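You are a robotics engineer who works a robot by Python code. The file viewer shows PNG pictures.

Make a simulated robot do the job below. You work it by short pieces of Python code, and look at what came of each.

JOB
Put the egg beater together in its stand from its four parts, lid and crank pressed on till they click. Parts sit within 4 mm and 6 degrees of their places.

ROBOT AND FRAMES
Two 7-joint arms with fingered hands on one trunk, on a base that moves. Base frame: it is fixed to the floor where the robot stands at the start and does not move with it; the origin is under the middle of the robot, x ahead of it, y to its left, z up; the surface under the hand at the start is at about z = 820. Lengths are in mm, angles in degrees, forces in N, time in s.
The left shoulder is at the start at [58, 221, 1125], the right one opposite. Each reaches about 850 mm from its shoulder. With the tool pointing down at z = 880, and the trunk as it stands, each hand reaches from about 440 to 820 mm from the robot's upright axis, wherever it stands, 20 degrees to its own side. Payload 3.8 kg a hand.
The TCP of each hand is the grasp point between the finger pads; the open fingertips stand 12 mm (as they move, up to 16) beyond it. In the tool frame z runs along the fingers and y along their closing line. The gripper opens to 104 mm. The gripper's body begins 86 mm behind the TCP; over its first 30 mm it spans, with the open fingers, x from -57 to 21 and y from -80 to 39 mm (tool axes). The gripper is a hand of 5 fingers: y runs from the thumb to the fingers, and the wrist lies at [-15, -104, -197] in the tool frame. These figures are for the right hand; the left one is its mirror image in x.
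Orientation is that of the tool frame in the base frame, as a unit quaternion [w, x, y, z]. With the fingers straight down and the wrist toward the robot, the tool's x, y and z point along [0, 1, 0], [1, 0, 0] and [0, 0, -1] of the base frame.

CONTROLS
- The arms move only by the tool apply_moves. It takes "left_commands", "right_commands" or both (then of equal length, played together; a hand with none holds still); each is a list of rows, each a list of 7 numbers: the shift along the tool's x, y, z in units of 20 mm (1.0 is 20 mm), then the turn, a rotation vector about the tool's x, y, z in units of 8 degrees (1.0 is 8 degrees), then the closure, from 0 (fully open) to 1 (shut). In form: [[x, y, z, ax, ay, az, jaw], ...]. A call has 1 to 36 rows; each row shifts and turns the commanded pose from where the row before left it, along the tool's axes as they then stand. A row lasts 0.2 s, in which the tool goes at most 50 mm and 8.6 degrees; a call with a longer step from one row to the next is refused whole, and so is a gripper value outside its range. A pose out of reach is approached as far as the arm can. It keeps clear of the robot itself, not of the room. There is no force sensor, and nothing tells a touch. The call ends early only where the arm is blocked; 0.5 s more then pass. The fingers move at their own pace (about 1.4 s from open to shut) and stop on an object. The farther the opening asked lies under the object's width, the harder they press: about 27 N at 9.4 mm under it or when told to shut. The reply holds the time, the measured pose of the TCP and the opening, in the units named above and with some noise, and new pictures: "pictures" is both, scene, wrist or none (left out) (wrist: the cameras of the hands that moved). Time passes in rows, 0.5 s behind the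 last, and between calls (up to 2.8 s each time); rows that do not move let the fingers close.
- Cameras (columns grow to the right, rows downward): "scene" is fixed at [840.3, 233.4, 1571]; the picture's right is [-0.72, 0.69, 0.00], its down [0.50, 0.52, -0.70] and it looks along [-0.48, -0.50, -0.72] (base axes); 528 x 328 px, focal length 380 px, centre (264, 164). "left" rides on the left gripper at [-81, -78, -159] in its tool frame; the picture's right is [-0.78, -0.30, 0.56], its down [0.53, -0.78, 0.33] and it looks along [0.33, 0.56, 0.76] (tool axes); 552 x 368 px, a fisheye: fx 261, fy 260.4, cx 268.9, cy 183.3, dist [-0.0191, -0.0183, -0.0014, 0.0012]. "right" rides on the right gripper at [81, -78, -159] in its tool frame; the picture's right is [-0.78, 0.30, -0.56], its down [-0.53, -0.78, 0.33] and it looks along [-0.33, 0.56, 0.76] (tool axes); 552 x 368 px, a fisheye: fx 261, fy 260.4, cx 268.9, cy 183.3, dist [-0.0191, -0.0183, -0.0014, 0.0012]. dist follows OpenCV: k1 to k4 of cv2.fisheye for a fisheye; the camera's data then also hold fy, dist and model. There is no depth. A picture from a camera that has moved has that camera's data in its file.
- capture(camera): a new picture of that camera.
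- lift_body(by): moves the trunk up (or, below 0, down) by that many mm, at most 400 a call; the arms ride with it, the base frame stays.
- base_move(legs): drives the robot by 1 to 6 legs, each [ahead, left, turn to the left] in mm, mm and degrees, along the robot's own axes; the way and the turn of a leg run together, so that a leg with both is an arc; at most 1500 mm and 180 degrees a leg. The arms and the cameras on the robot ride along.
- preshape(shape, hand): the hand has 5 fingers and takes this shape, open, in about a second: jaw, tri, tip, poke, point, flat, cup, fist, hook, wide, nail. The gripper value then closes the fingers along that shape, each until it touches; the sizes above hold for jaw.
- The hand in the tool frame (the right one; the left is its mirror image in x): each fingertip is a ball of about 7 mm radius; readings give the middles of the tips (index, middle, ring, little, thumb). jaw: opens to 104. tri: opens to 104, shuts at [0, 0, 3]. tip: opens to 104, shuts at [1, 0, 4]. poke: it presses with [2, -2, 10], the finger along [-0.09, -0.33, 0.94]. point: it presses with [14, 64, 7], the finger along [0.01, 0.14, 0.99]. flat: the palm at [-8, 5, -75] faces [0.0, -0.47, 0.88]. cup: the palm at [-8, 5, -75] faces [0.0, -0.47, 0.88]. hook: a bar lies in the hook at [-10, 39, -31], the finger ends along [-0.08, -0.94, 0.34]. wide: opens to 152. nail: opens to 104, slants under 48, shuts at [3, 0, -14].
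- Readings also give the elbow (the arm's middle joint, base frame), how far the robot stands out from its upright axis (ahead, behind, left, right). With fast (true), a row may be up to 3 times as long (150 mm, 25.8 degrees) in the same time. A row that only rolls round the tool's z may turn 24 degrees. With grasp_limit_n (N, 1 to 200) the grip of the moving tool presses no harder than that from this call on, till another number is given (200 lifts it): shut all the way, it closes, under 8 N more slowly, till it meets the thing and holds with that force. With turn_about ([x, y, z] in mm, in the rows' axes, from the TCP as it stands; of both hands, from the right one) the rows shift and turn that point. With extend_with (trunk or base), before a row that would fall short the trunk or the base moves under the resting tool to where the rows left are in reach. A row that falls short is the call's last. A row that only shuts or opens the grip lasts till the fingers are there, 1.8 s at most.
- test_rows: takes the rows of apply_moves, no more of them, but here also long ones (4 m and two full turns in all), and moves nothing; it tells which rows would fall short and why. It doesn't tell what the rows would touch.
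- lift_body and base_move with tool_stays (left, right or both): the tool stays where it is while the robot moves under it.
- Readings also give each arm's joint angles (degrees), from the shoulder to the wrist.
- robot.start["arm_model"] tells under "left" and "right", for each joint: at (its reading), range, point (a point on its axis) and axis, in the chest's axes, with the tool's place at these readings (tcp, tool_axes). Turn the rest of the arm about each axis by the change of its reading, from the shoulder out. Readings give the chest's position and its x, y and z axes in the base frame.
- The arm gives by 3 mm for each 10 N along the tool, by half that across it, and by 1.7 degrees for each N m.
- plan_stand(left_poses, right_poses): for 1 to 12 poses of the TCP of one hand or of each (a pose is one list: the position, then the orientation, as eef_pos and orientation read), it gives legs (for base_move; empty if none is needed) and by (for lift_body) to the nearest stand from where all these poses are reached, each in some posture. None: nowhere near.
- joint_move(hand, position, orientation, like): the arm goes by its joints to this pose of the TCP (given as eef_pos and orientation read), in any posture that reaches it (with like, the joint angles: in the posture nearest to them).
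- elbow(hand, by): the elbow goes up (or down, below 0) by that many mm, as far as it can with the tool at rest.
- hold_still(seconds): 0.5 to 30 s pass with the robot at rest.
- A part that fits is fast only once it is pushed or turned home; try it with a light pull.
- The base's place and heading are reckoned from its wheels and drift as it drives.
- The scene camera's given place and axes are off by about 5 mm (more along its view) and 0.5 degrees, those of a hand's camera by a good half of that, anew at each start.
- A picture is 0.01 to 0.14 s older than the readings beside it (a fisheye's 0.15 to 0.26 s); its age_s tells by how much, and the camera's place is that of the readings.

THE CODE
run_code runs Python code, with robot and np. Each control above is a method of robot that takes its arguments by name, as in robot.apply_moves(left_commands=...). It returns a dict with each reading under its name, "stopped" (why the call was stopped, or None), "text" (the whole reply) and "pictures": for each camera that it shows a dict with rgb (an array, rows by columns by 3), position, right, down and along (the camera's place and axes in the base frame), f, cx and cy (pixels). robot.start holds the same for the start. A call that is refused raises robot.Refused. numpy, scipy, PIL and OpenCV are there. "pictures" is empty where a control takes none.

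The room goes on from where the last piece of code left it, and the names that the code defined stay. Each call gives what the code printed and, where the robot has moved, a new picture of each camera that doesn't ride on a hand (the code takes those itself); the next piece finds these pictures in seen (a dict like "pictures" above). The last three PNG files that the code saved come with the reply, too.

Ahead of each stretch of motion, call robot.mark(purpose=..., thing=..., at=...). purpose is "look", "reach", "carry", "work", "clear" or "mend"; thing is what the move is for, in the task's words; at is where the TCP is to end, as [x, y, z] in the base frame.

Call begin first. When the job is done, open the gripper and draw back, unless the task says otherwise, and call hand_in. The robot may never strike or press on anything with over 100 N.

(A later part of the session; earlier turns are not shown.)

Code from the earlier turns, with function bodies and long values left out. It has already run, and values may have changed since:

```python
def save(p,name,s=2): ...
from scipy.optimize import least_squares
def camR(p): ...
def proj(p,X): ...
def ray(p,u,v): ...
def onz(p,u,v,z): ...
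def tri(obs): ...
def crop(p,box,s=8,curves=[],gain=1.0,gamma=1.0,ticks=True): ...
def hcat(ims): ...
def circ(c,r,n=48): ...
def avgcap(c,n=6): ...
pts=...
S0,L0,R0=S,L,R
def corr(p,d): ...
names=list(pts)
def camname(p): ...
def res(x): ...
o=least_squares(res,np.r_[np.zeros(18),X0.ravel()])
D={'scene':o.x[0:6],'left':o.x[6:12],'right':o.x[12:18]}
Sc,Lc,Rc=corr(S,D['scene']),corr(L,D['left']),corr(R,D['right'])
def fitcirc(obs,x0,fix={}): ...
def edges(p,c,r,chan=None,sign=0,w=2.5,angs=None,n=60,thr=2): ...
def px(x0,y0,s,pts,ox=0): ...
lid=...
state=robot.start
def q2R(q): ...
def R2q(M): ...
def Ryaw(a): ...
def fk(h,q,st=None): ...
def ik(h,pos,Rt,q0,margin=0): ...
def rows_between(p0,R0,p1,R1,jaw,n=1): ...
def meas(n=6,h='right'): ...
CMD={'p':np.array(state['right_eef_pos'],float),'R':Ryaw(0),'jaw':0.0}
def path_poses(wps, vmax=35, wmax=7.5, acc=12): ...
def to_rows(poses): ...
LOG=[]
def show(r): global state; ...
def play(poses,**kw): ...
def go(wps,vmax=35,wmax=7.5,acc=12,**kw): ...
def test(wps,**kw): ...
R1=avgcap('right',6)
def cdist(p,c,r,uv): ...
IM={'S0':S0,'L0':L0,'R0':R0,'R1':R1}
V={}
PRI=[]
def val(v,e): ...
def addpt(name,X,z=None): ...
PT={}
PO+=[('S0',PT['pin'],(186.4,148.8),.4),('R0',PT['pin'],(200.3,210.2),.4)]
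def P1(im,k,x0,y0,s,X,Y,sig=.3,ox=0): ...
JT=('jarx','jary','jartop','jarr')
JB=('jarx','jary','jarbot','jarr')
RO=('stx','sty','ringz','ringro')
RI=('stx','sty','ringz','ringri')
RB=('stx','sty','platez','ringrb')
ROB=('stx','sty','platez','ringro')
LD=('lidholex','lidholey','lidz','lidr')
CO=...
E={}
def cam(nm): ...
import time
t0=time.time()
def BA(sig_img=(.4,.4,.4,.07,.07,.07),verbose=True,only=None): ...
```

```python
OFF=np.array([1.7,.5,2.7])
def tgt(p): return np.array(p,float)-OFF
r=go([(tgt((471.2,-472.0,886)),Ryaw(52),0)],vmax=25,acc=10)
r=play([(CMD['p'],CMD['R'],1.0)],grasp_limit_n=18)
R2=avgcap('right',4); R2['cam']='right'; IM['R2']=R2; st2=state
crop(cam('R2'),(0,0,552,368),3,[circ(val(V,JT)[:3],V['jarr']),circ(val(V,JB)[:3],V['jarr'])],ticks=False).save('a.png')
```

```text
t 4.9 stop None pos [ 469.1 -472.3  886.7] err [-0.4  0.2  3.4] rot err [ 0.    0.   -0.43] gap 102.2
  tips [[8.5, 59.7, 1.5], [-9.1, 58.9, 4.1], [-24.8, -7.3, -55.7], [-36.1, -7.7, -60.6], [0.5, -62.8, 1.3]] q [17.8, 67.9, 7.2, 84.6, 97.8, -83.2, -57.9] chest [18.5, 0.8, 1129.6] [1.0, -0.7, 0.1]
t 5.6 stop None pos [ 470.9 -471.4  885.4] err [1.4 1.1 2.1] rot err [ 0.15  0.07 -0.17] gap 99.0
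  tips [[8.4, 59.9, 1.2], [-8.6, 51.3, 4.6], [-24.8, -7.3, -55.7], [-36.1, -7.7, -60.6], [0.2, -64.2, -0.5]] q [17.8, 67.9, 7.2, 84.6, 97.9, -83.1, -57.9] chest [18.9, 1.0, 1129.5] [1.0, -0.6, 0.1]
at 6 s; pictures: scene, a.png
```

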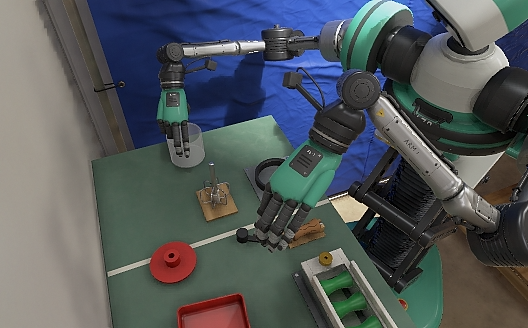

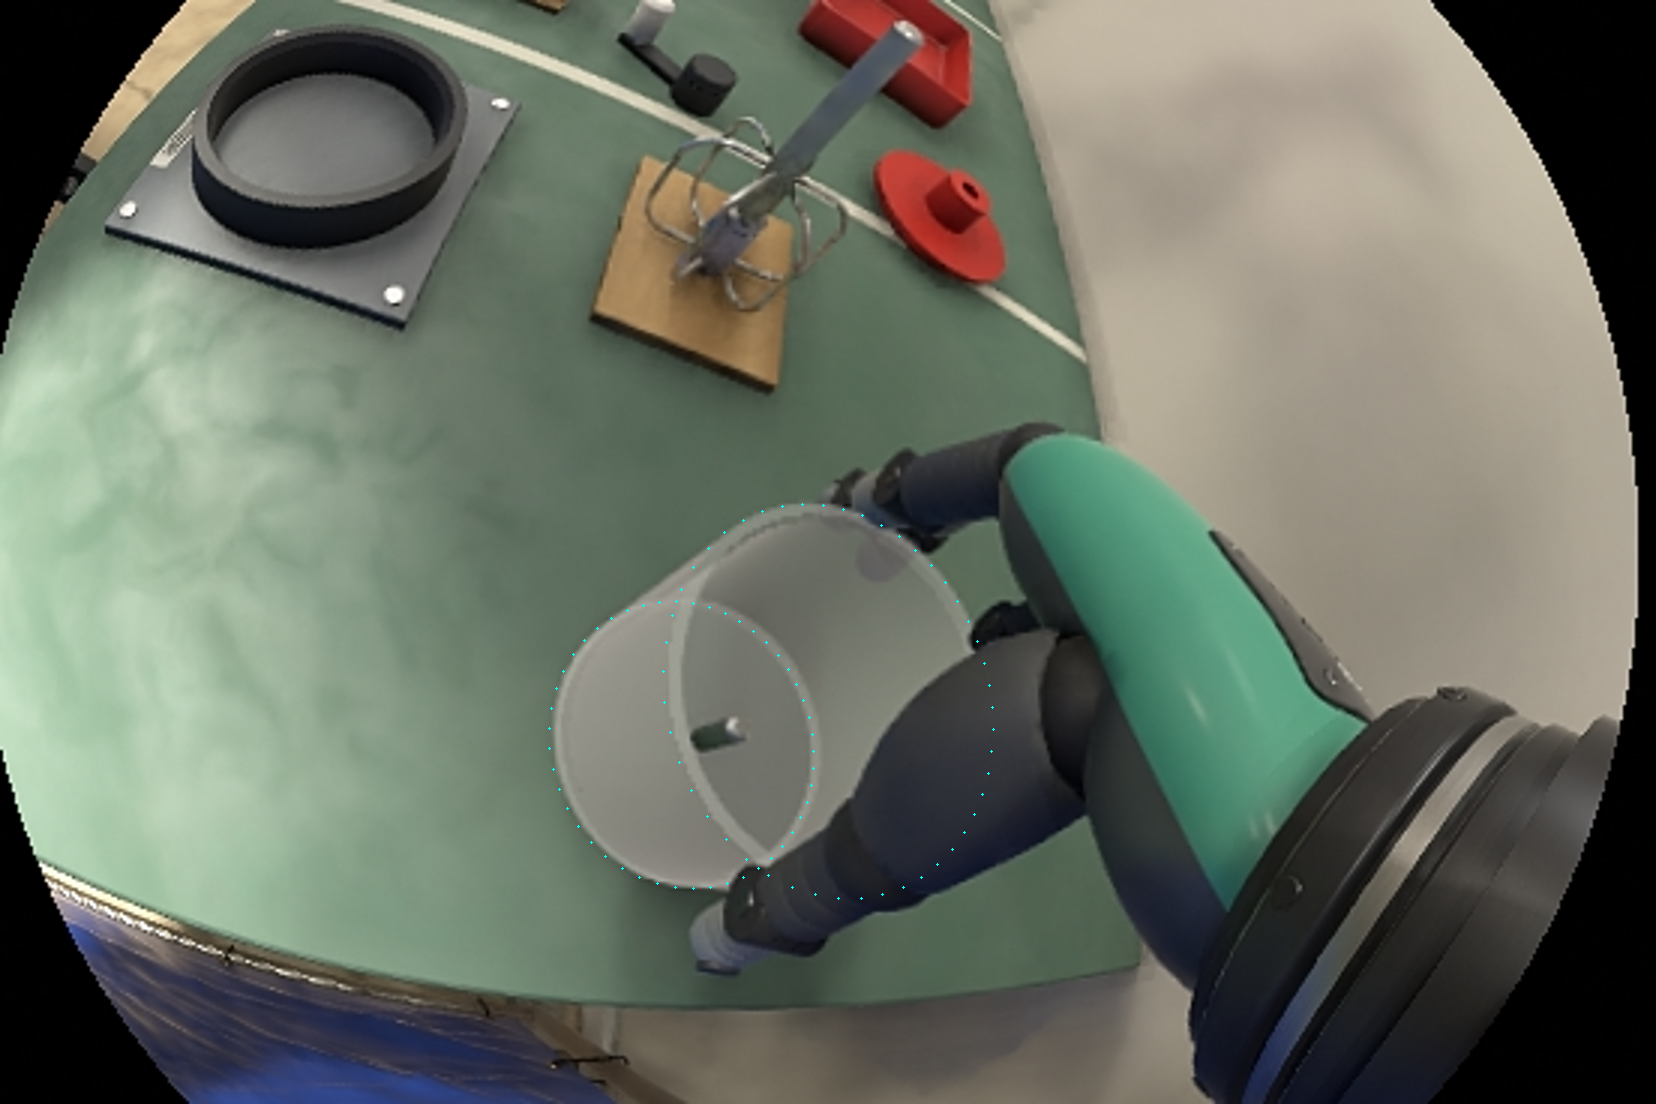

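```python
robot.mark(purpose='carry',thing='jar of the egg beater',at=[353,-237,892])
r=go([(CMD['p']+[0,0,14],Ryaw(52),1)],vmax=8,acc=5)
R3=avgcap('right',4); R3['cam']='right'; IM['R3']=R3; st3=state
dz=np.array([0,0,14])
hcat([crop(cam('R2'),(175,155,340,330),5,[circ(val(V,JT)[:3],V['jarr']),circ(val(V,JB)[:3],V['jarr'])]),crop(cam('R3'),(175,155,340,330),5,[circ(val(V,JT)[:3]+dz,V['jarr']),circ(val(V,JB)[:3]+dz,V['jarr'])])]).save('a.png')
print(R2['position'],R3['position'])
```

```text
t 6.7 stop None pos [ 470.1 -473.4  896.8] err [ 0.6 -0.9 -0.5] rot err [ 0.18  0.18 -0.28] gap 91.6
  tips [[9.5, 56.2, 3.5], [-8.6, 49.0, 3.8], [-25.1, -7.1, -62.3], [-35.3, -6.8, -67.8], [0.4, -57.1, 1.7]] q [18.8, 68.7, 7.4, 84.9, 98.3, -84.2, -56.9] chest [18.3, -0.2, 1130.3] [1.0, -0.7, 0.1]
[ 359.1 -482.7 1045.1] [ 359.2 -484.4 1056.4]
at 7 s; pictures: scene, a.png
```

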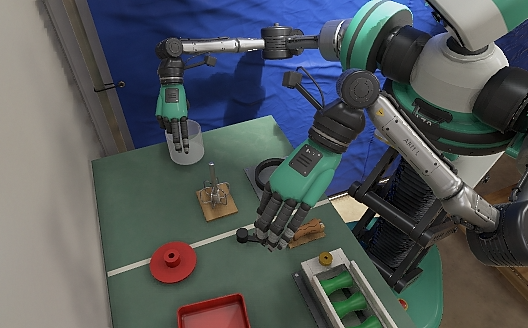

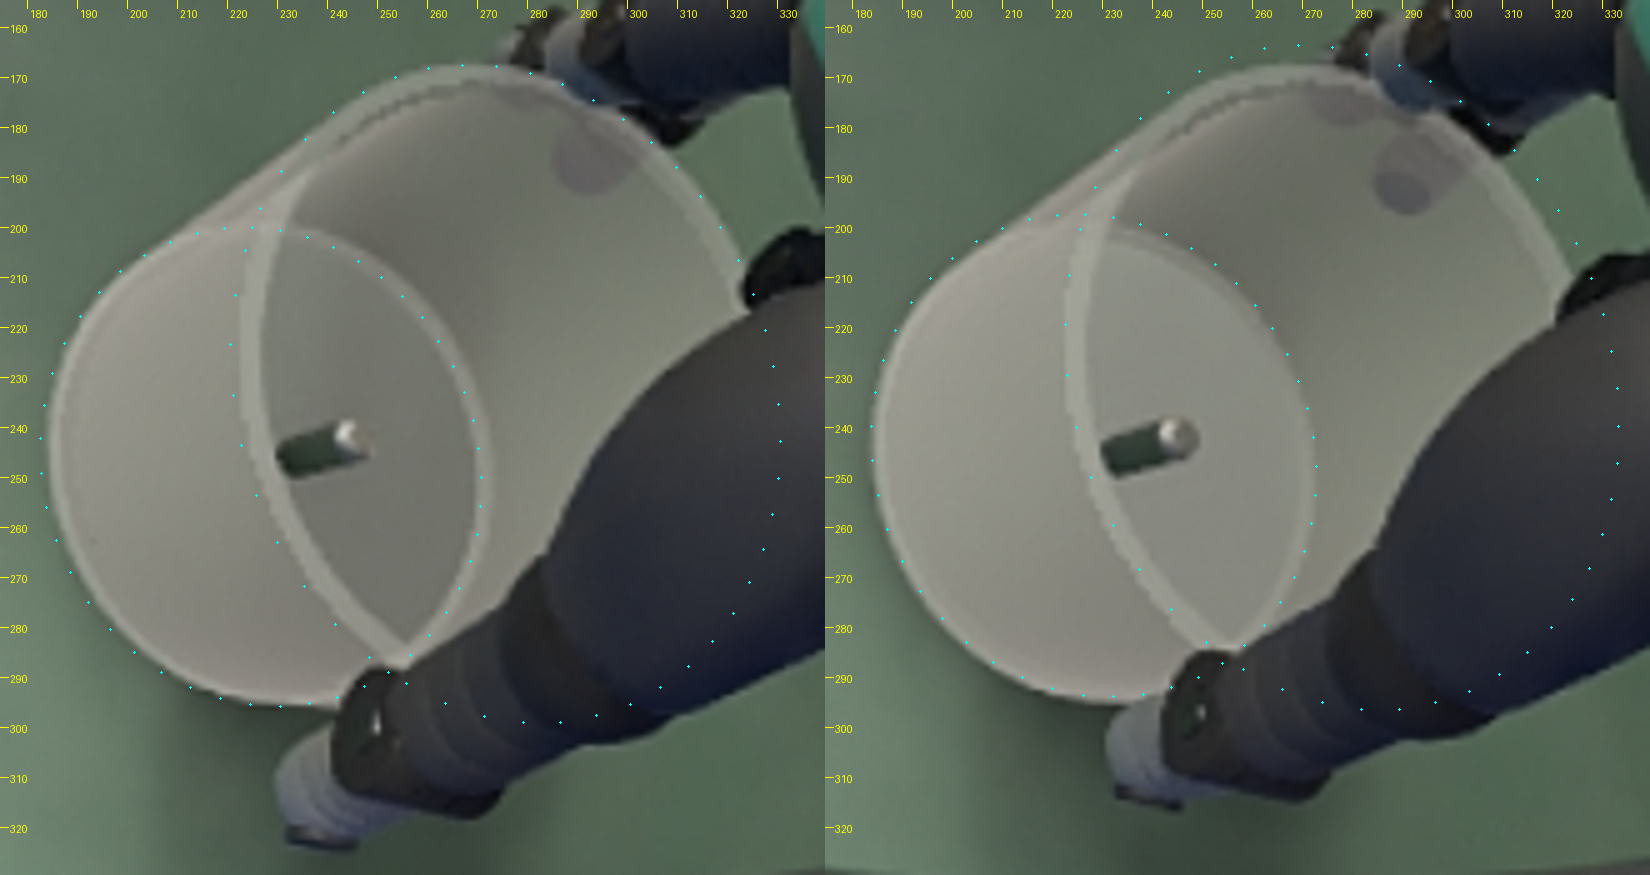

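```python
def blob(p,uv,rad=4,sign=1,chan=None,frac=.5):
    g=p['rgb'].astype(float); g=g.mean(2) if chan is None else g@np.array(chan,float); g=g*sign
    uv=np.array(uv,float)
    for it in range(3):
        yy,xx=np.mgrid[:g.shape[0],:g.shape[1]]; m=np.hypot(xx-uv[0],yy-uv[1])<=rad
        lo=np.percentile(g[m],25); hi=g[m].max(); w=np.clip((g-(lo+(hi-lo)*(frac-.25)))/((hi-lo)*.5),0,1)*m
        uv=np.array([(w*xx).sum(),(w*yy).sum()])/w.sum()
    return uv
def X(k): return val(V,PT[k])
def autopts(nm,ks,add=True):
    for k in ks:
        c=cam(nm); u0=proj(c,X(k))[0]; dist=np.linalg.norm(X(k)-c['position'])
        rr={'lidhole':7,'knob':11,'shaft':7}.get(k,5.5)*c['f']/dist+1
        u=blob(c,u0,rr,-1 if k=='lidhole' else 1)
        print(nm,k,u.round(1),(u-u0).round(2))
        if add: PO.append((nm,PT[k],tuple(u),.25 if k[1].isdigit() else .4))
for nm in ['R1','R2','R3']: autopts(nm,['s1','s3','s4','lidhole','shaft'],add=nm!='R1')
for st,p in [(robot.start,R0),(LOG[1][1],R1),(st2,R2),(st3,R3)]:
    M=q2R(st['right_orientation']); pf,Mf,_=fk('right',st['right_joint angles'],st)
    print((M.T@(p['position']-st['right_eef_pos'])).round(1),(M.T@p['along']).round(3),(M.T@p['right']).round(3),'| fk',(Mf.T@(p['position']-pf)).round(1),(Mf.T@p['along']).round(3),(Mf.T@p['right']).round(3))
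BA(sig_img=(.7,.7,.7,.15,.15,.15))
```

```text
R1 s1 [154.4  63.1] [0.02 0.03]
R1 s3 [123.9 126.6] [-0.04  0.08]
R1 s4 [ 46.8 100.6] [ 0.06 -0.13]
R1 lidhole [301.1  81.2] [-0.21  0.58]
R1 shaft [266.5  46.2] [-0.11 -0.1 ]
R2 s1 [166.4  33.9] [ 0.22 -0.22]
R2 s3 [130.9  97.7] [ 0.65 -0.22]
R2 s4 [42.2 69.3] [ 0.46 -0.14]
R2 lidhole [321.1  65.4] [-1.92  2.08]
R2 shaft [302.2   9.7] [ 0.2  -0.98]
R3 s1 [164.2  39.9] [0.14 0.63]
R3 s3 [129.6 103.9] [0.33 0.92]
R3 s4 [43.2 75.9] [0.02 0.73]
R3 lidhole [317.3  68.2] [-1.68  2.36]
R3 shaft [295.   16.9] [0.27 0.34]
[  82.8  -78.1 -159.5] [-0.333  0.556  0.762] [-0.776  0.297 -0.556] | fk [  82.4  -78.5 -158.2] [-0.332  0.555  0.763] [-0.777  0.297 -0.555]
[  81.   -78.3 -158. ] [-0.333  0.554  0.763] [-0.777  0.296 -0.555] | fk [  81.3  -77.8 -158.1] [-0.334  0.554  0.763] [-0.777  0.295 -0.555]
[  81.3  -77.8 -159.6] [-0.335  0.557  0.76 ] [-0.775  0.295 -0.558] | fk [  81.   -78.1 -159.2] [-0.335  0.556  0.761] [-0.775  0.297 -0.558]
[  80.9  -77.2 -159.3] [-0.334  0.556  0.761] [-0.776  0.297 -0.557] | fk [  80.   -77.7 -157.6] [-0.333  0.556  0.762] [-0.776  0.298 -0.556]
rms 0.71 max 2.8
scene [ 0.88 -0.07 -3.81  0.26 -0.19 -0.42]
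left [ 0.17 -0.27  0.23  0.1  -0.11  0.17]
right [-3.71 -2.32 -2.12 -0.05  0.21 -0.25]
L0 [ 0.02 -0.03  0.01  0.04 -0.04  0.06]
R0 [-0.06 -0.38  0.27 -0.1   0.15 -0.02]
R1 [ 0.35 -0.29  0.2  -0.06 -0.17 -0.07]
R2 [-0.28  0.66 -0.37  0.02  0.03  0.01]
R3 [-0.33 -0.18 -0.21  0.12  0.06  0.  ]
shaftx 515.9±1.3, shafty -283.7±1.2, shaftz 961.2±2.1, lidholex 691.4±1.8, lidholey -212.6±1.5, lidholez 853.3±2.6, hubx 537.1±1.5, huby -160.1±1.5, hubz 841.4±2.6, knobx 506.2±1.5, knoby -120.5±1.5, knobz 852.1±2.6, wAx 571.1±1.5, wAy -251.8±1.5, woodz 826.3±2.6, wBx 496.4±1.4, wBy -223.5±1.4, wCx 461.2±1.4, wCy -316.3±1.4, wDx 536.3±1.5, wDy -343.9±1.4, s1x 428.9±1.3, s1y -202.8±1.4, screwz 826.4±2.5, s2x 318.0±1.4, s2y -160.5±1.5, s3x 386.5±1.3, s3y -314.0±1.3, s4x 275.2±1.4, s4y -271.7±1.4, jarx 470.1±1.4, jary -472.8±1.4, jartop 904.8±2.5, jarbot 820.0±2.9, jarr 47.3±0.3, pinz 846.8±2.8, stx 352.4±1.3, sty -237.9±1.4, ringz 847.2±2.5, ringro 56.0±0.3, ringri 50.4±0.3, ringrb 47.0±0.4, platez 826.0±2.6, lidz 829.8±2.6, lidr 50.4±0.3, hubr 13.4±100.0
at 7 s; pictures: none, as the robot has not moved
```

```python
PO=[o_ for o_ in PO if not (o_[0] in('R2','R3') and o_[1]==PT['lidhole'])]
BA(sig_img=(.6,.6,.6,.12,.12,.12),verbose=False,only=['jarx','jary','stx','sty','platez','ringz'])
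OFF=np.array([.8,-.3,1.0])
r=go([(tgt((464,-465,925)),Ryaw(53),1),(tgt((395,-350,938)),Ryaw(57),1),(tgt((354,-243,934)),Ryaw(60),1),(tgt((352.8,-237.7,922)),Ryaw(60),1)],vmax=28,acc=8)
R4=avgcap('right',4); R4['cam']='right'; IM['R4']=R4; st4=state
crop(cam('R4'),(120,120,400,350),5,[circ(val(V,RO)[:3],V['ringro']),circ(val(V,RI)[:3],V['ringri']),[X(k) for k in ['s1','s2','s3','s4']]]).save('a.png')
```

```text
rms 0.61 max 2.7
jarx 471.0±1.3, jary -472.6±1.3, stx 353.3±1.2, sty -237.9±1.3, platez 826.0±2.5, ringz 847.2±2.4
t 10.0 stop None pos [ 352.4 -237.2  921.4] err [0.4 0.2 0.4] rot err [ 0.11 -0.03  0.09] gap 91.0
  tips [[8.6, 50.0, 5.5], [-8.6, 49.0, 3.8], [-25.7, -3.9, -65.5], [-37.2, -6.0, -71.2], [-0.8, -55.0, 2.5]] q [-4.5, 58.8, 23.3, 138.1, 88.9, -82.4, -23.5] chest [19.1, -0.7, 1130.5] [1.0, -0.7, 0.1]
at 10 s; pictures: scene, a.png
```

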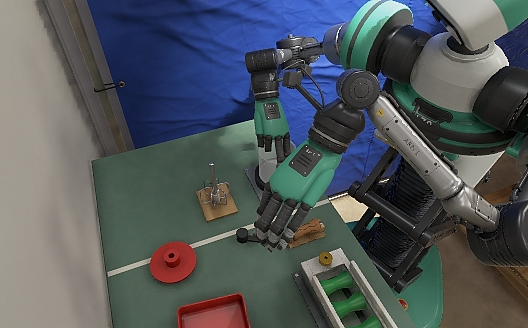

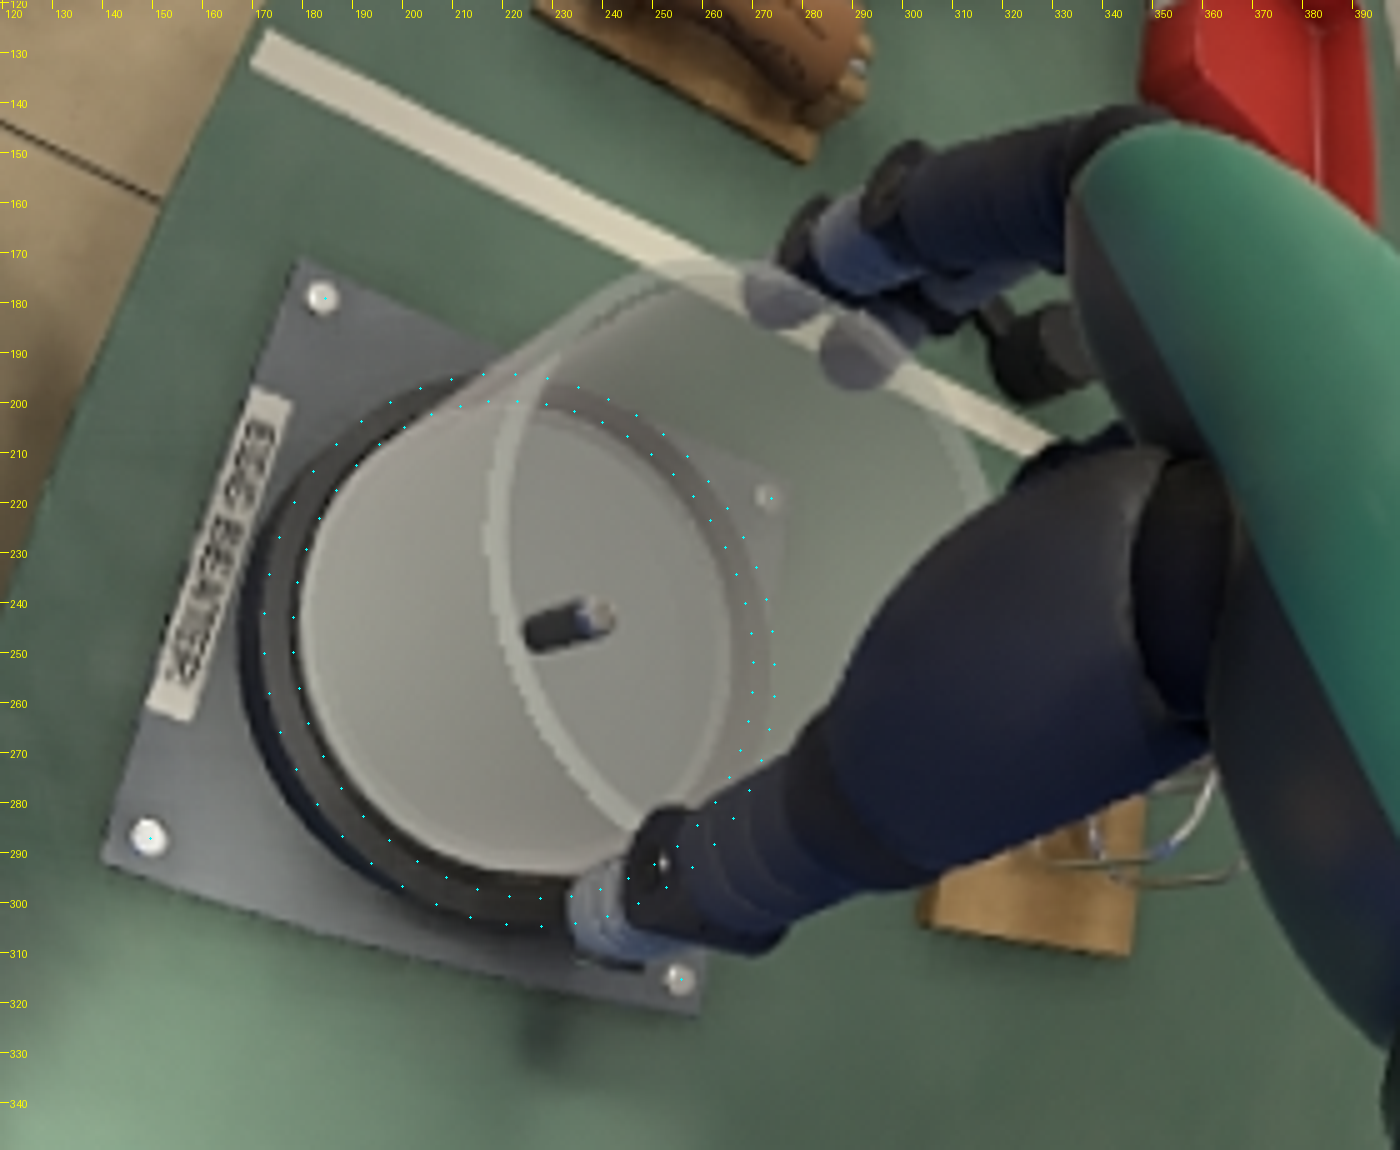

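```python
autopts('R4',['s2','s4','s3','s1'])
BA(sig_img=(.6,.6,.6,.12,.12,.12),only=['jarx','jary','stx','sty','platez','ringz','jartop','jarbot','jarr','pinz'])
crop(cam('R4'),(165,165,325,310),9).save('a.png')
```

```text
R4 s2 [183.8 178.9] [-0.7  -0.23]
R4 s4 [149.4 286.9] [-0.24 -0.31]
R4 s3 [255.2 315.2] [-0.63 -0.23]
R4 s1 [272.7 218.9] [-1.16 -0.23]
rms 0.6 max 2.8
scene [ 0.73 -0.2  -2.42  0.22 -0.23 -0.38]
left [-0.36 -0.57  0.5   0.17 -0.12  0.18]
right [-3.01 -1.96 -1.13 -0.03  0.15 -0.21]
L0 [-0.03 -0.04  0.02  0.04 -0.03  0.04]
R0 [ 0.04 -0.2   0.15 -0.    0.13  0.  ]
R1 [-0.03  0.04 -0.04  0.02 -0.06 -0.11]
R2 [-0.16  0.41  0.01 -0.07 -0.07  0.02]
R3 [-0.22 -0.36  0.1   0.05 -0.03  0.01]
R4 [ 0.17 -0.02 -0.27 -0.    0.08  0.02]
jarx 471.0±1.2, jary -472.9±1.2, stx 353.2±1.1, sty -237.9±1.2, platez 825.5±2.3, ringz 846.7±2.2, jartop 904.4±2.3, jarbot 819.9±2.6, jarr 47.3±0.3, pinz 846.5±2.5
at 10 s; pictures: a.png
```

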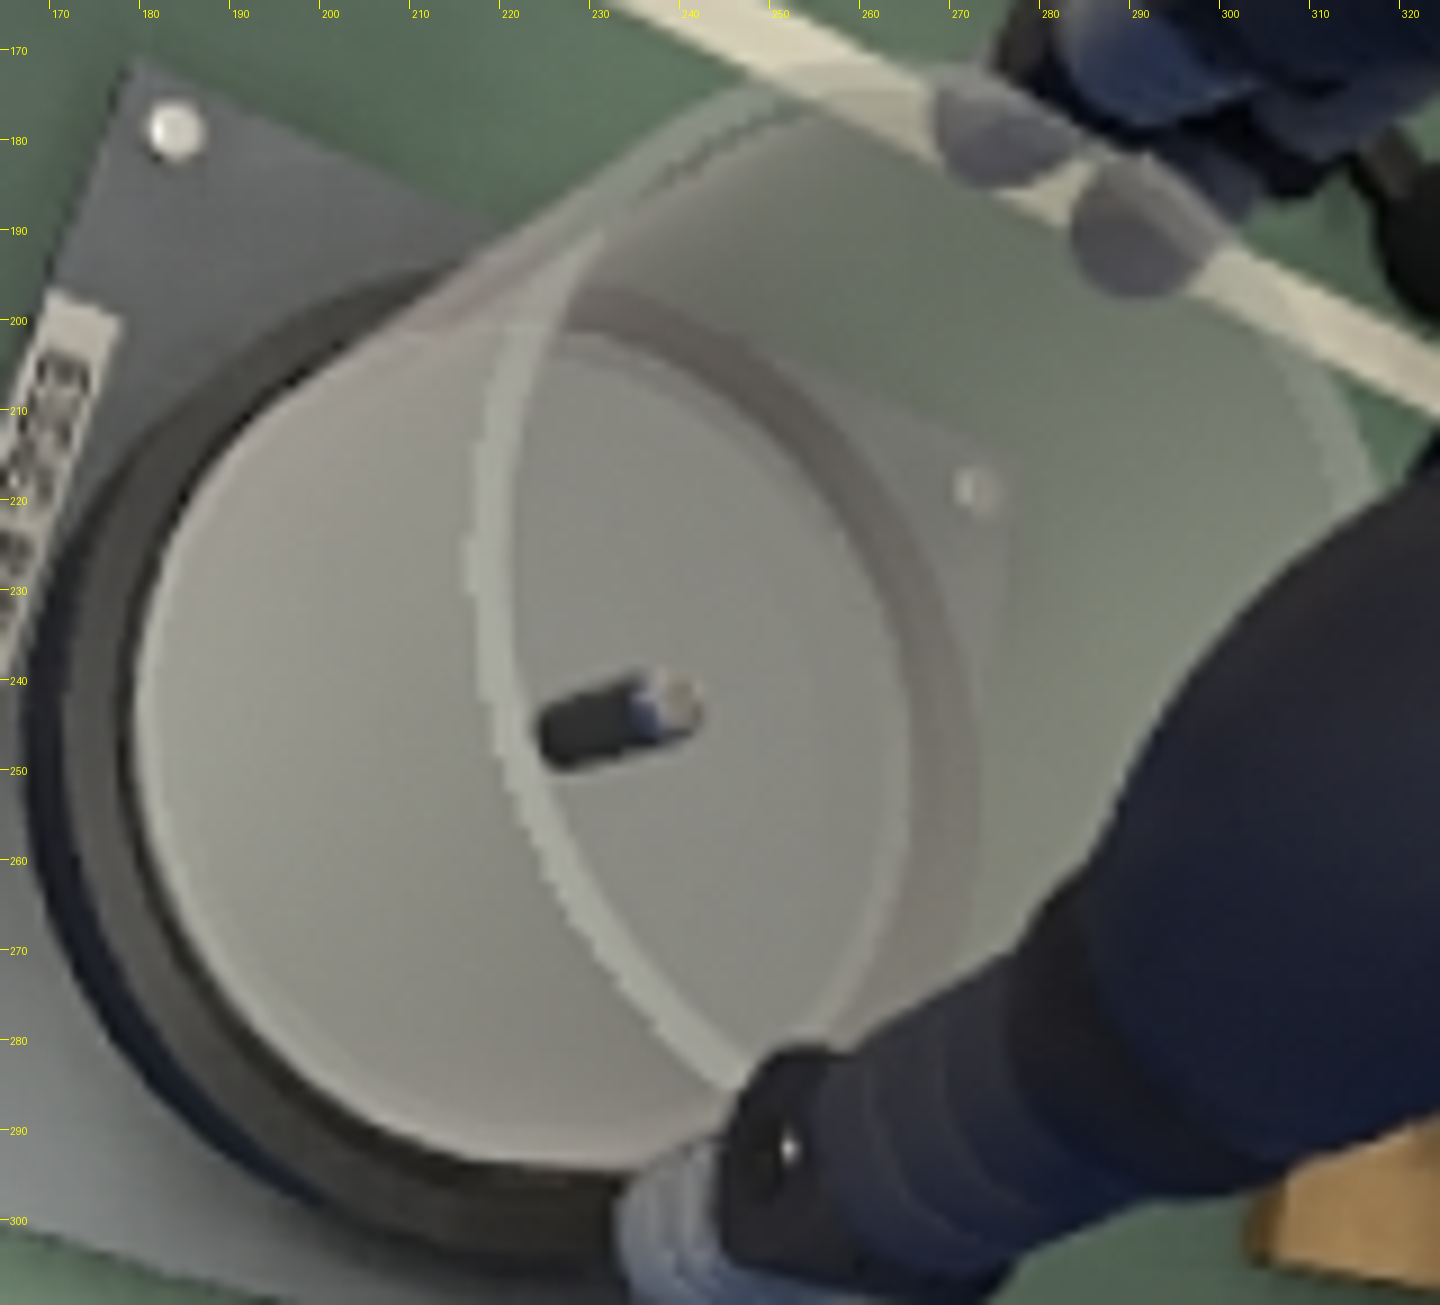

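```python
def circ3(c,ax,r,n=240):
    ax=np.array(ax,float);ax/=np.linalg.norm(ax);a=np.cross([0,1,0],ax);a/=np.linalg.norm(a);b=np.cross(ax,a)
    t=np.linspace(0,2*np.pi,n,endpoint=False); return np.array(c)+r*(np.cos(t)[:,None]*a+np.sin(t)[:,None]*b)
def cdist3(p,c,ax,r,uv):
    cv=proj(p,circ3(c,ax,r)); uv=np.atleast_2d(uv); cen=cv.mean(0)
    i=np.argmin(((cv[None]-uv[:,None])**2).sum(2),1)
    t=cv[(i+1)%240]-cv[i-1]; n=np.c_[t[:,1],-t[:,0]]; n/=np.linalg.norm(n,axis=1)[:,None]
    n*=np.sign((n*(cv[i]-cen)).sum(1))[:,None]
    return (n*(uv-cv[i])).sum(1)
def GN(f,x0,it=12):
    x=np.array(x0,float)
    for k in range(it):
        f0=f(x); J=np.array([(f(x+1e-4*e)-f0)/1e-4 for e in np.eye(len(x))]).T; J=np.clip(J,-200,200)
        w=1/np.sqrt(1+(f0/2.5)**2) if k>2 else np.ones(len(f0))
        H=J.T@(J*w[:,None])+1e-6*np.eye(len(x)); x=x-np.linalg.solve(H,J.T@(w*f0))
    return x,np.sqrt(np.diag(np.linalg.inv(H))),f(x)
def axis(x): a=np.array([np.tan(np.radians(x[0])),np.tan(np.radians(x[1])),1]); return a/np.linalg.norm(a)
c=cam('R4')
top=px(165,165,9,[(720,100),(860,62),(980,75),(1150,168),(1340,390),(1380,480),(466,540),(477,680),(520,830),(610,980),(690,1070),(490,370)])
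bot=px(165,165,9,[(250,400),(170,525),(135,700),(160,880),(250,1040),(400,1135),(550,1167),(910,740),(880,570),(790,440),(680,355),(890,910)])
pinuv=px(165,165,9,[(667,703)])[0]
Hj=V['jartop']-V['jarbot']
def f(x):
    a=axis(x[3:5]); b=x[:3]
    return np.r_[cdist3(c,b+a*Hj,a,V['jarr'],top)/.4,cdist3(c,b,a,V['jarr'],bot)/.4,(proj(c,b+a*(V['pinz']-V['jarbot']))[0]-pinuv)/.5]
x,sd,rr=GN(f,[353,-238,850,0,0]); print(x.round(2),sd.round(2),rr.round(1))
a=axis(x[3:5]);print('top',x[:3]+a*Hj)
```

```text
[ 3.5213e+02 -2.3571e+02  8.4598e+02  8.3000e-01 -9.3000e-01] [0.26 0.22 0.41 0.12 0.19] [-0.7 -0.7 -1.4 -4.2 -2.1 -1.3  0.2 -0.4 -0.7 -2.1 -1.6  1.7  4.6  1.8
 -0.   1.5  3.8  1.3  1.6  1.7  5.4  4.7  4.5  1.8 -0.7  0.7]
top [ 353.35058682 -237.07735827  930.44950248]
at 10 s; pictures: none, as the robot has not moved
```

```python
V['jarrb']=47.3
JB2=('jarx','jary','jarbot','jarrb')
CO=[(n,JB2 if ex==JB else ex,uv,sg) for n,ex,uv,sg in CO]; JB=JB2
CO.append(('R4',RO,px(165,165,9,[(400,275),(250,360),(120,510),(62,720),(100,950),(220,1130),(400,1235),(975,750),(920,530),(790,375),(650,298)]),.5))
BA(sig_img=(.6,.6,.6,.12,.12,.12),verbose=False,only=['jarx','jary','stx','sty','platez','ringz','jartop','jarbot','jarr','jarrb','pinz','ringro','ringri','ringrb'])
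c=cam('R4');Hj=V['jartop']-V['jarbot']
def f(x):
    a=axis(x[3:5]); b=x[:3]
    return np.r_[cdist3(c,b+a*x[7],a,x[5],top)/.4,cdist3(c,b,a,x[6],bot)/.4,(proj(c,b+a*(V['pinz']-V['jarbot']))[0]-pinuv)/.7,(x[5]-V['jarr'])/.3,(x[6]-V['jarrb'])/.4,(x[7]-Hj)/1]
x,sd,rr=GN(f,[353,-238,850,0,0,46.5,47,84]); np.set_printoptions(suppress=True); print(x.round(2),sd.round(2),rr.round(1))
a=axis(x[3:5]);print('top',x[:3]+a*x[7])
crop(c,(165,165,325,310),9,[circ3(x[:3],a,x[6],60),circ3(x[:3]+a*x[7],a,x[5],60),circ(val(V,RI)[:3],V['ringri'],120)]).save('a.png')
crop(seen['scene'],(240,120,310,200),12).save('b.png')
```

```text
rms 0.65 max 2.8
jarx 471.2±1.2, jary -472.8±1.2, stx 353.1±1.1, sty -238.4±1.2, platez 826.4±2.2, ringz 847.4±2.1, jartop 904.4±2.3, jarbot 820.6±2.7, jarr 47.2±0.3, jarrb 47.5±0.4, pinz 846.5±2.5, ringro 56.2±0.2, ringri 50.3±0.2, ringrb 46.9±0.3
[ 352.53 -235.05  846.3     0.85   -0.91   46.96   48.37   82.87] [0.65 0.24 1.33 0.27 0.17 0.27 0.27 0.8 ] [-0.3  0.1 -0.2 -2.6  0.2  1.2  0.1 -0.3 -0.2 -1.   0.   1.6  1.3 -0.8
 -1.9  0.2  2.7  0.2  0.3 -1.5  1.8  0.8  0.4 -1.  -0.4 -0.3 -0.9  2.2
 -0.9]
top [ 353.75648399 -236.37052637  929.15213685]
at 10 s; pictures: a.png, b.png
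```

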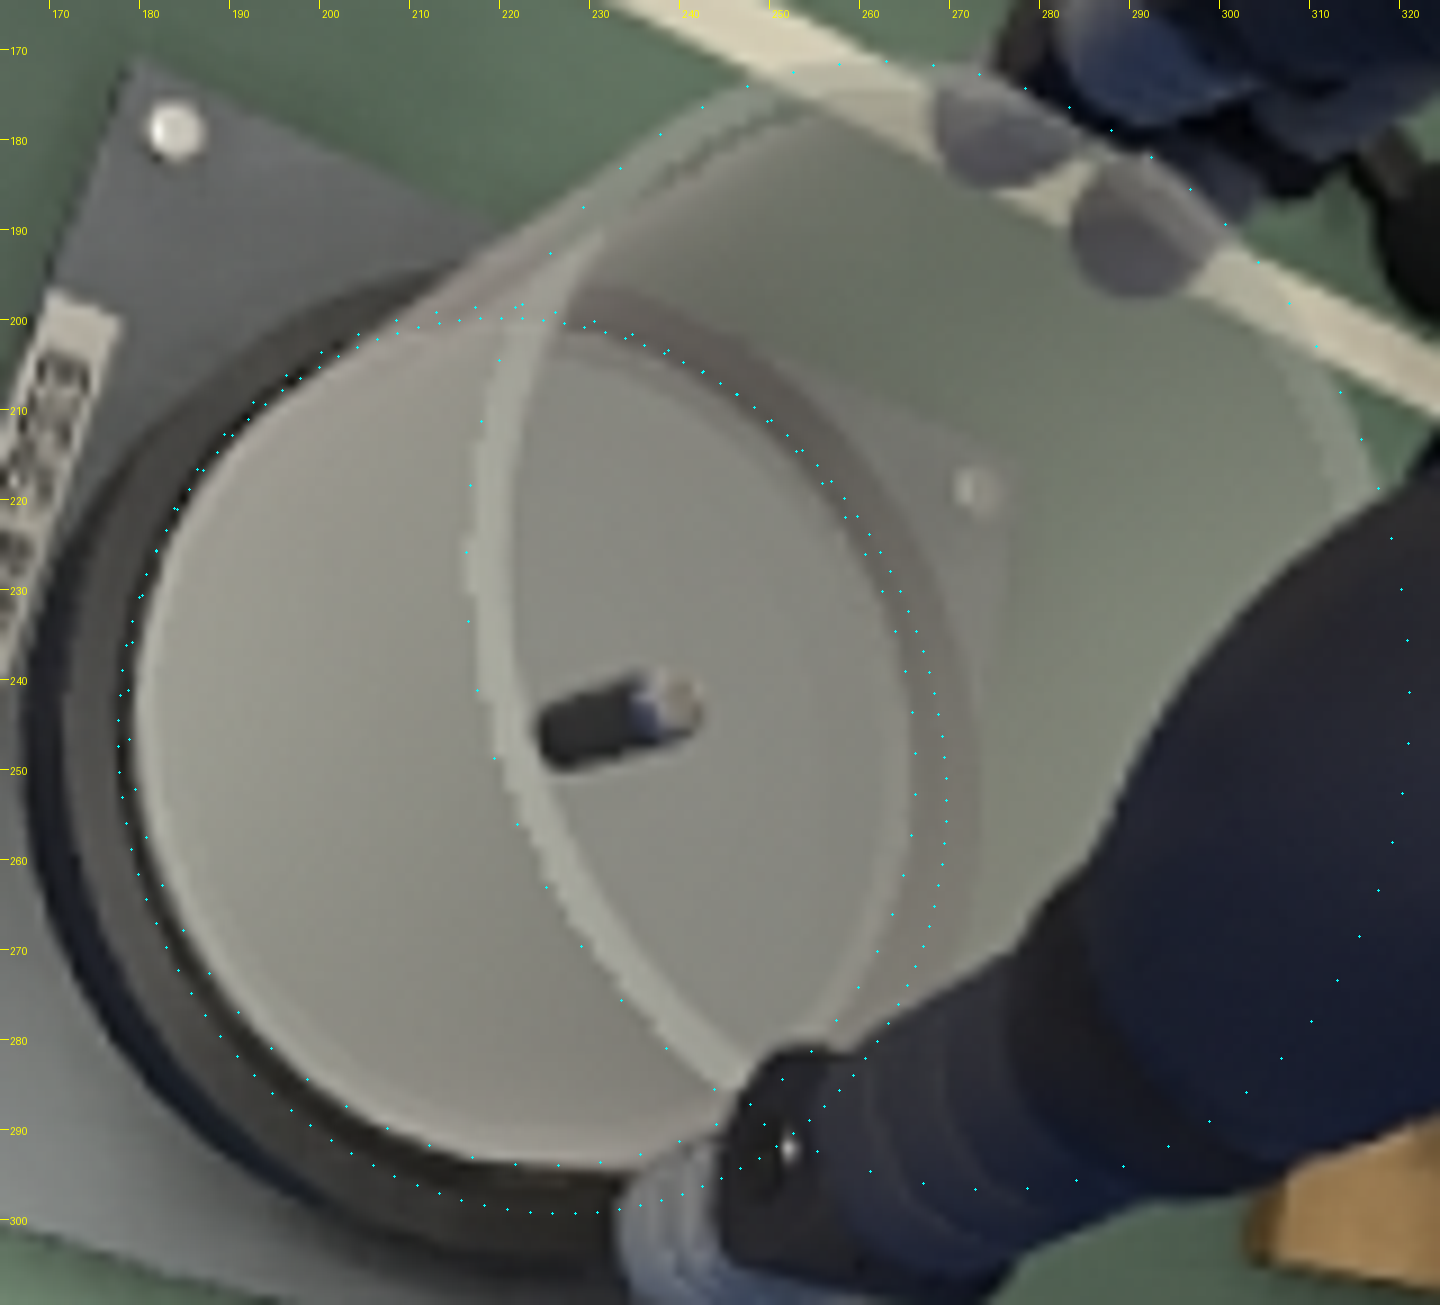

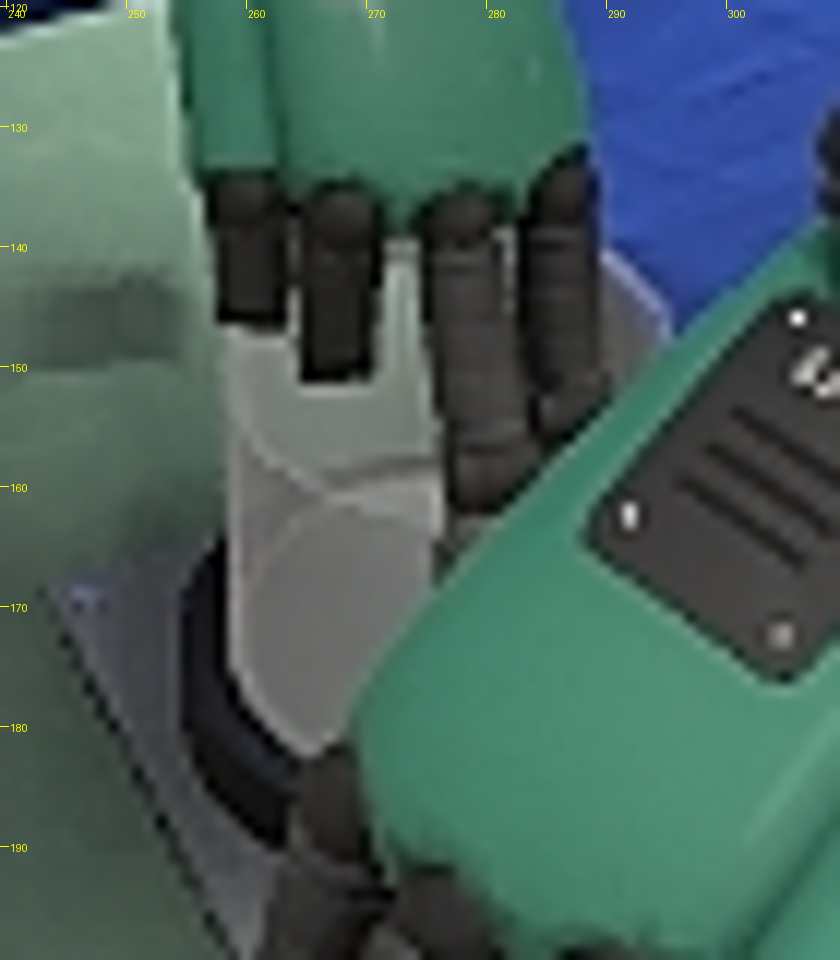

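```python
p0=CMD['p'].copy()
r=go([(p0+[.8,-2.3,-2],Ryaw(60),1),(p0+[.6,-2.2,-10],Ryaw(60),1),(p0+[.2,-1.8,-23],Ryaw(60),1)],vmax=6,acc=3)
R5=avgcap('right',4); R5['cam']='right'; IM['R5']=R5; st5=state
autopts('R5',['s2','s4','s3'])
c=cam('R5')
crop(c,(140,150,340,330),7,[circ(val(V,RI)[:3],V['ringri'],60),circ([V['stx'],V['sty'],V['platez']+84],47,60),[[V['stx'],V['sty'],V['platez']+26]]]).save('a.png')
```

```text
t 11.4 stop None pos [ 352.4 -238.2  902.5] err [0.2 1.  4.5] rot err [ 0.16 -0.28 -0.02] gap 92.2
  tips [[8.6, 50.0, 5.5], [-11.1, 48.5, 4.8], [-25.7, -3.9, -65.5], [-37.2, -6.0, -71.2], [0.0, -57.2, 2.2]] q [-7.2, 57.0, 22.3, 137.5, 86.0, -80.8, -26.1] chest [17.7, -0.4, 1131.5] [1.0, -0.7, 0.1]
R5 s2 [188.1 170.2] [-1.4  -0.24]
R5 s4 [150.7 285.3] [-1.57 -0.43]
R5 s3 [263.5 315.4] [-1.48  0.19]
at 11 s; pictures: scene, a.png
```

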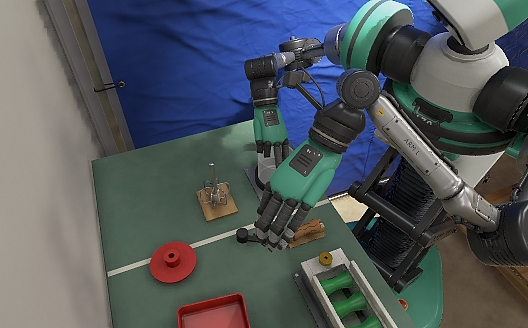

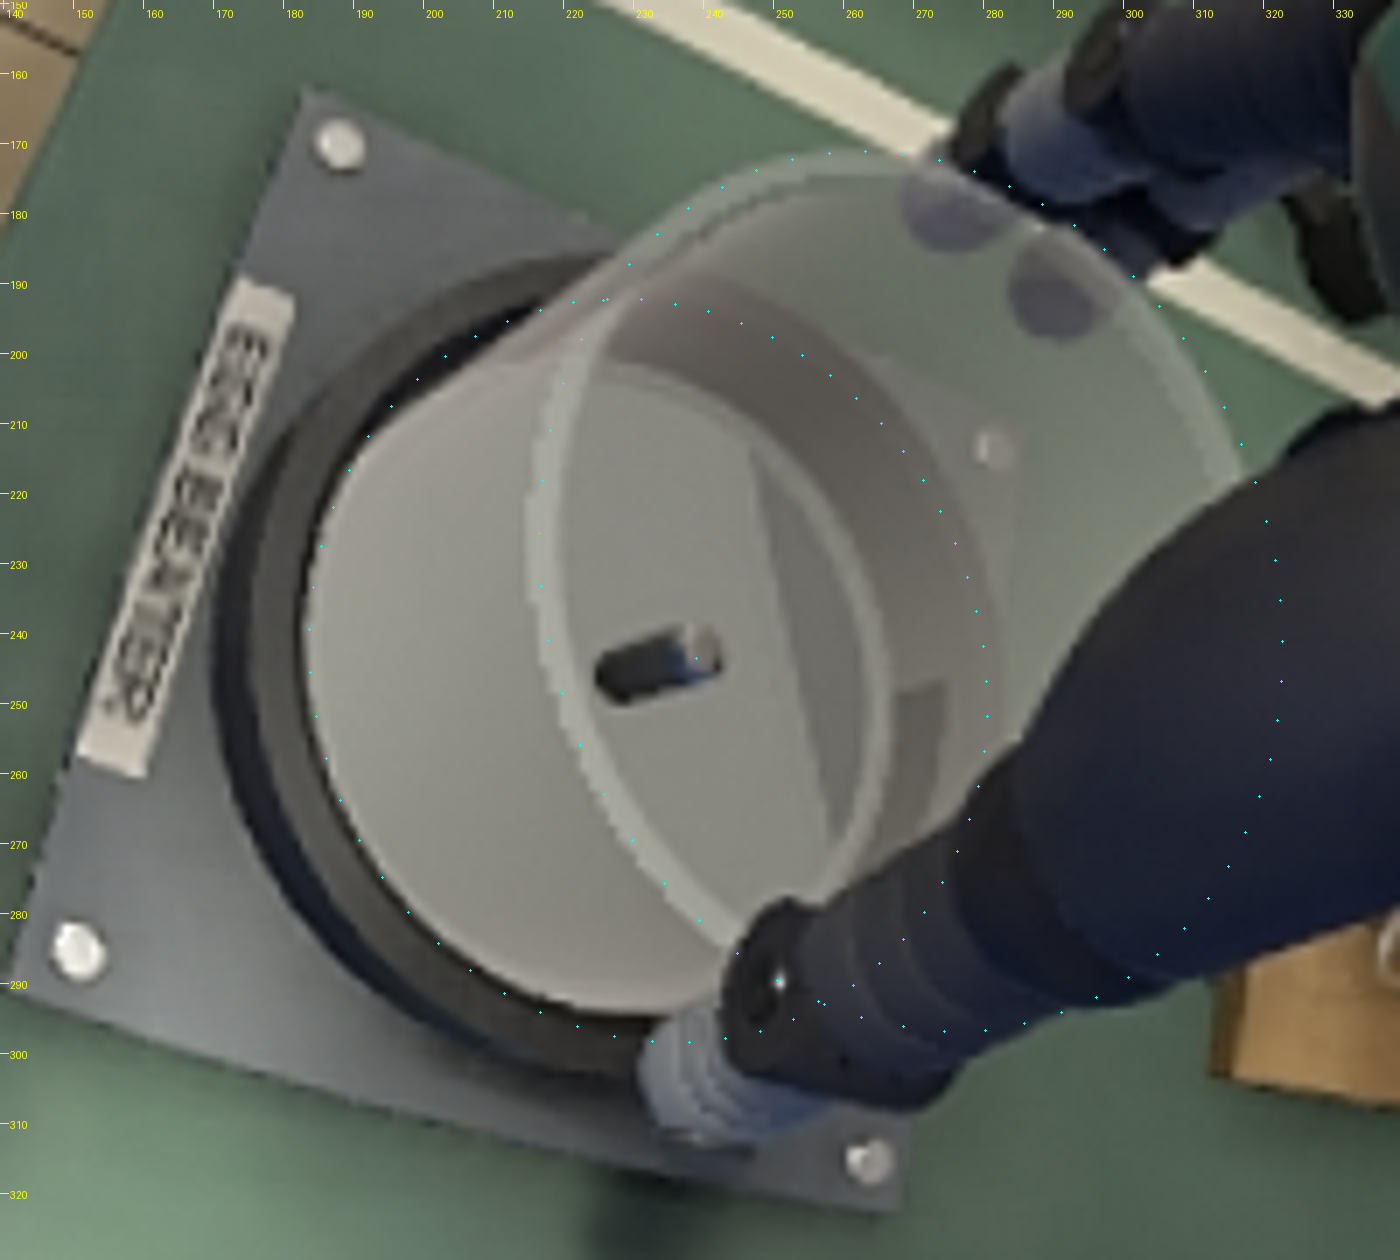

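```python
BA(sig_img=(.6,.6,.6,.12,.12,.12),verbose=False,only=['stx','sty','platez','shaftx','shafty','shaftz'])
robot.mark(purpose='clear',thing='jar of the egg beater',at=[353,-238,960])
p0=CMD['p'].copy()
r=play([(p0+[0,0,3],CMD['R'],0.0),(p0+[0,0,4],CMD['R'],0.0)])
robot.mark(purpose='reach',thing='beater (whisk) of the egg beater',at=[516.5,-284,925])
OFF=np.array([.5,0,1.5])
r=go([(p0+[0,0,36],Ryaw(60),0),((420,-257,985),Ryaw(58),.2),(tgt((505,-281,997)),Ryaw(56),.5),(tgt((516.5,-284,985)),Ryaw(56),.5)],vmax=30,acc=10)
R6=avgcap('right',4); R6['cam']='right'; IM['R6']=R6; st6=state
c=cam('R6')
crop(c,(0,0,552,368),3,[[X('shaft'),X('hub'),X('lidhole')],[[V['shaftx'],V['shafty'],z] for z in range(826,960,10)]],ticks=False).save('a.png')
```

```text
rms 0.65 max 2.9
stx 352.8±1.1, sty -238.5±1.1, platez 825.9±2.2, shaftx 516.8±1.2, shafty -283.9±1.2, shaftz 960.2±2.0
t 12.3 stop None pos [ 353.5 -237.6  902.2] err [1.3 1.6 0.2] rot err [ 0.08 -0.14  0.09] gap 92.2
  tips [[8.8, 53.3, 3.4], [-10.1, 53.1, 4.8], [-25.7, -3.9, -65.5], [-37.2, -6.0, -71.2], [0.5, -60.4, 0.9]] q [-7.0, 57.2, 22.4, 137.5, 86.3, -81.1, -25.9] chest [18.2, -0.4, 1131.4] [1.0, -0.7, 0.1]
t 14.9 stop None pos [ 516.8 -284.3  983.5] err [ 0.8 -0.3  0. ] rot err [-0.15  0.29  0.17] gap 51.1
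  tips [[8.2, 31.7, 3.4], [-8.8, 32.1, 4.3], [-25.2, -6.4, -55.8], [-36.5, -7.8, -61.7], [-0.3, -32.8, 2.9]] q [55.0, 58.8, -22.5, 99.6, 90.2, -87.2, -28.7] chest [18.1, -0.5, 1132.0] [1.0, -0.7, 0.1]
at 15 s; pictures: scene, a.png
```

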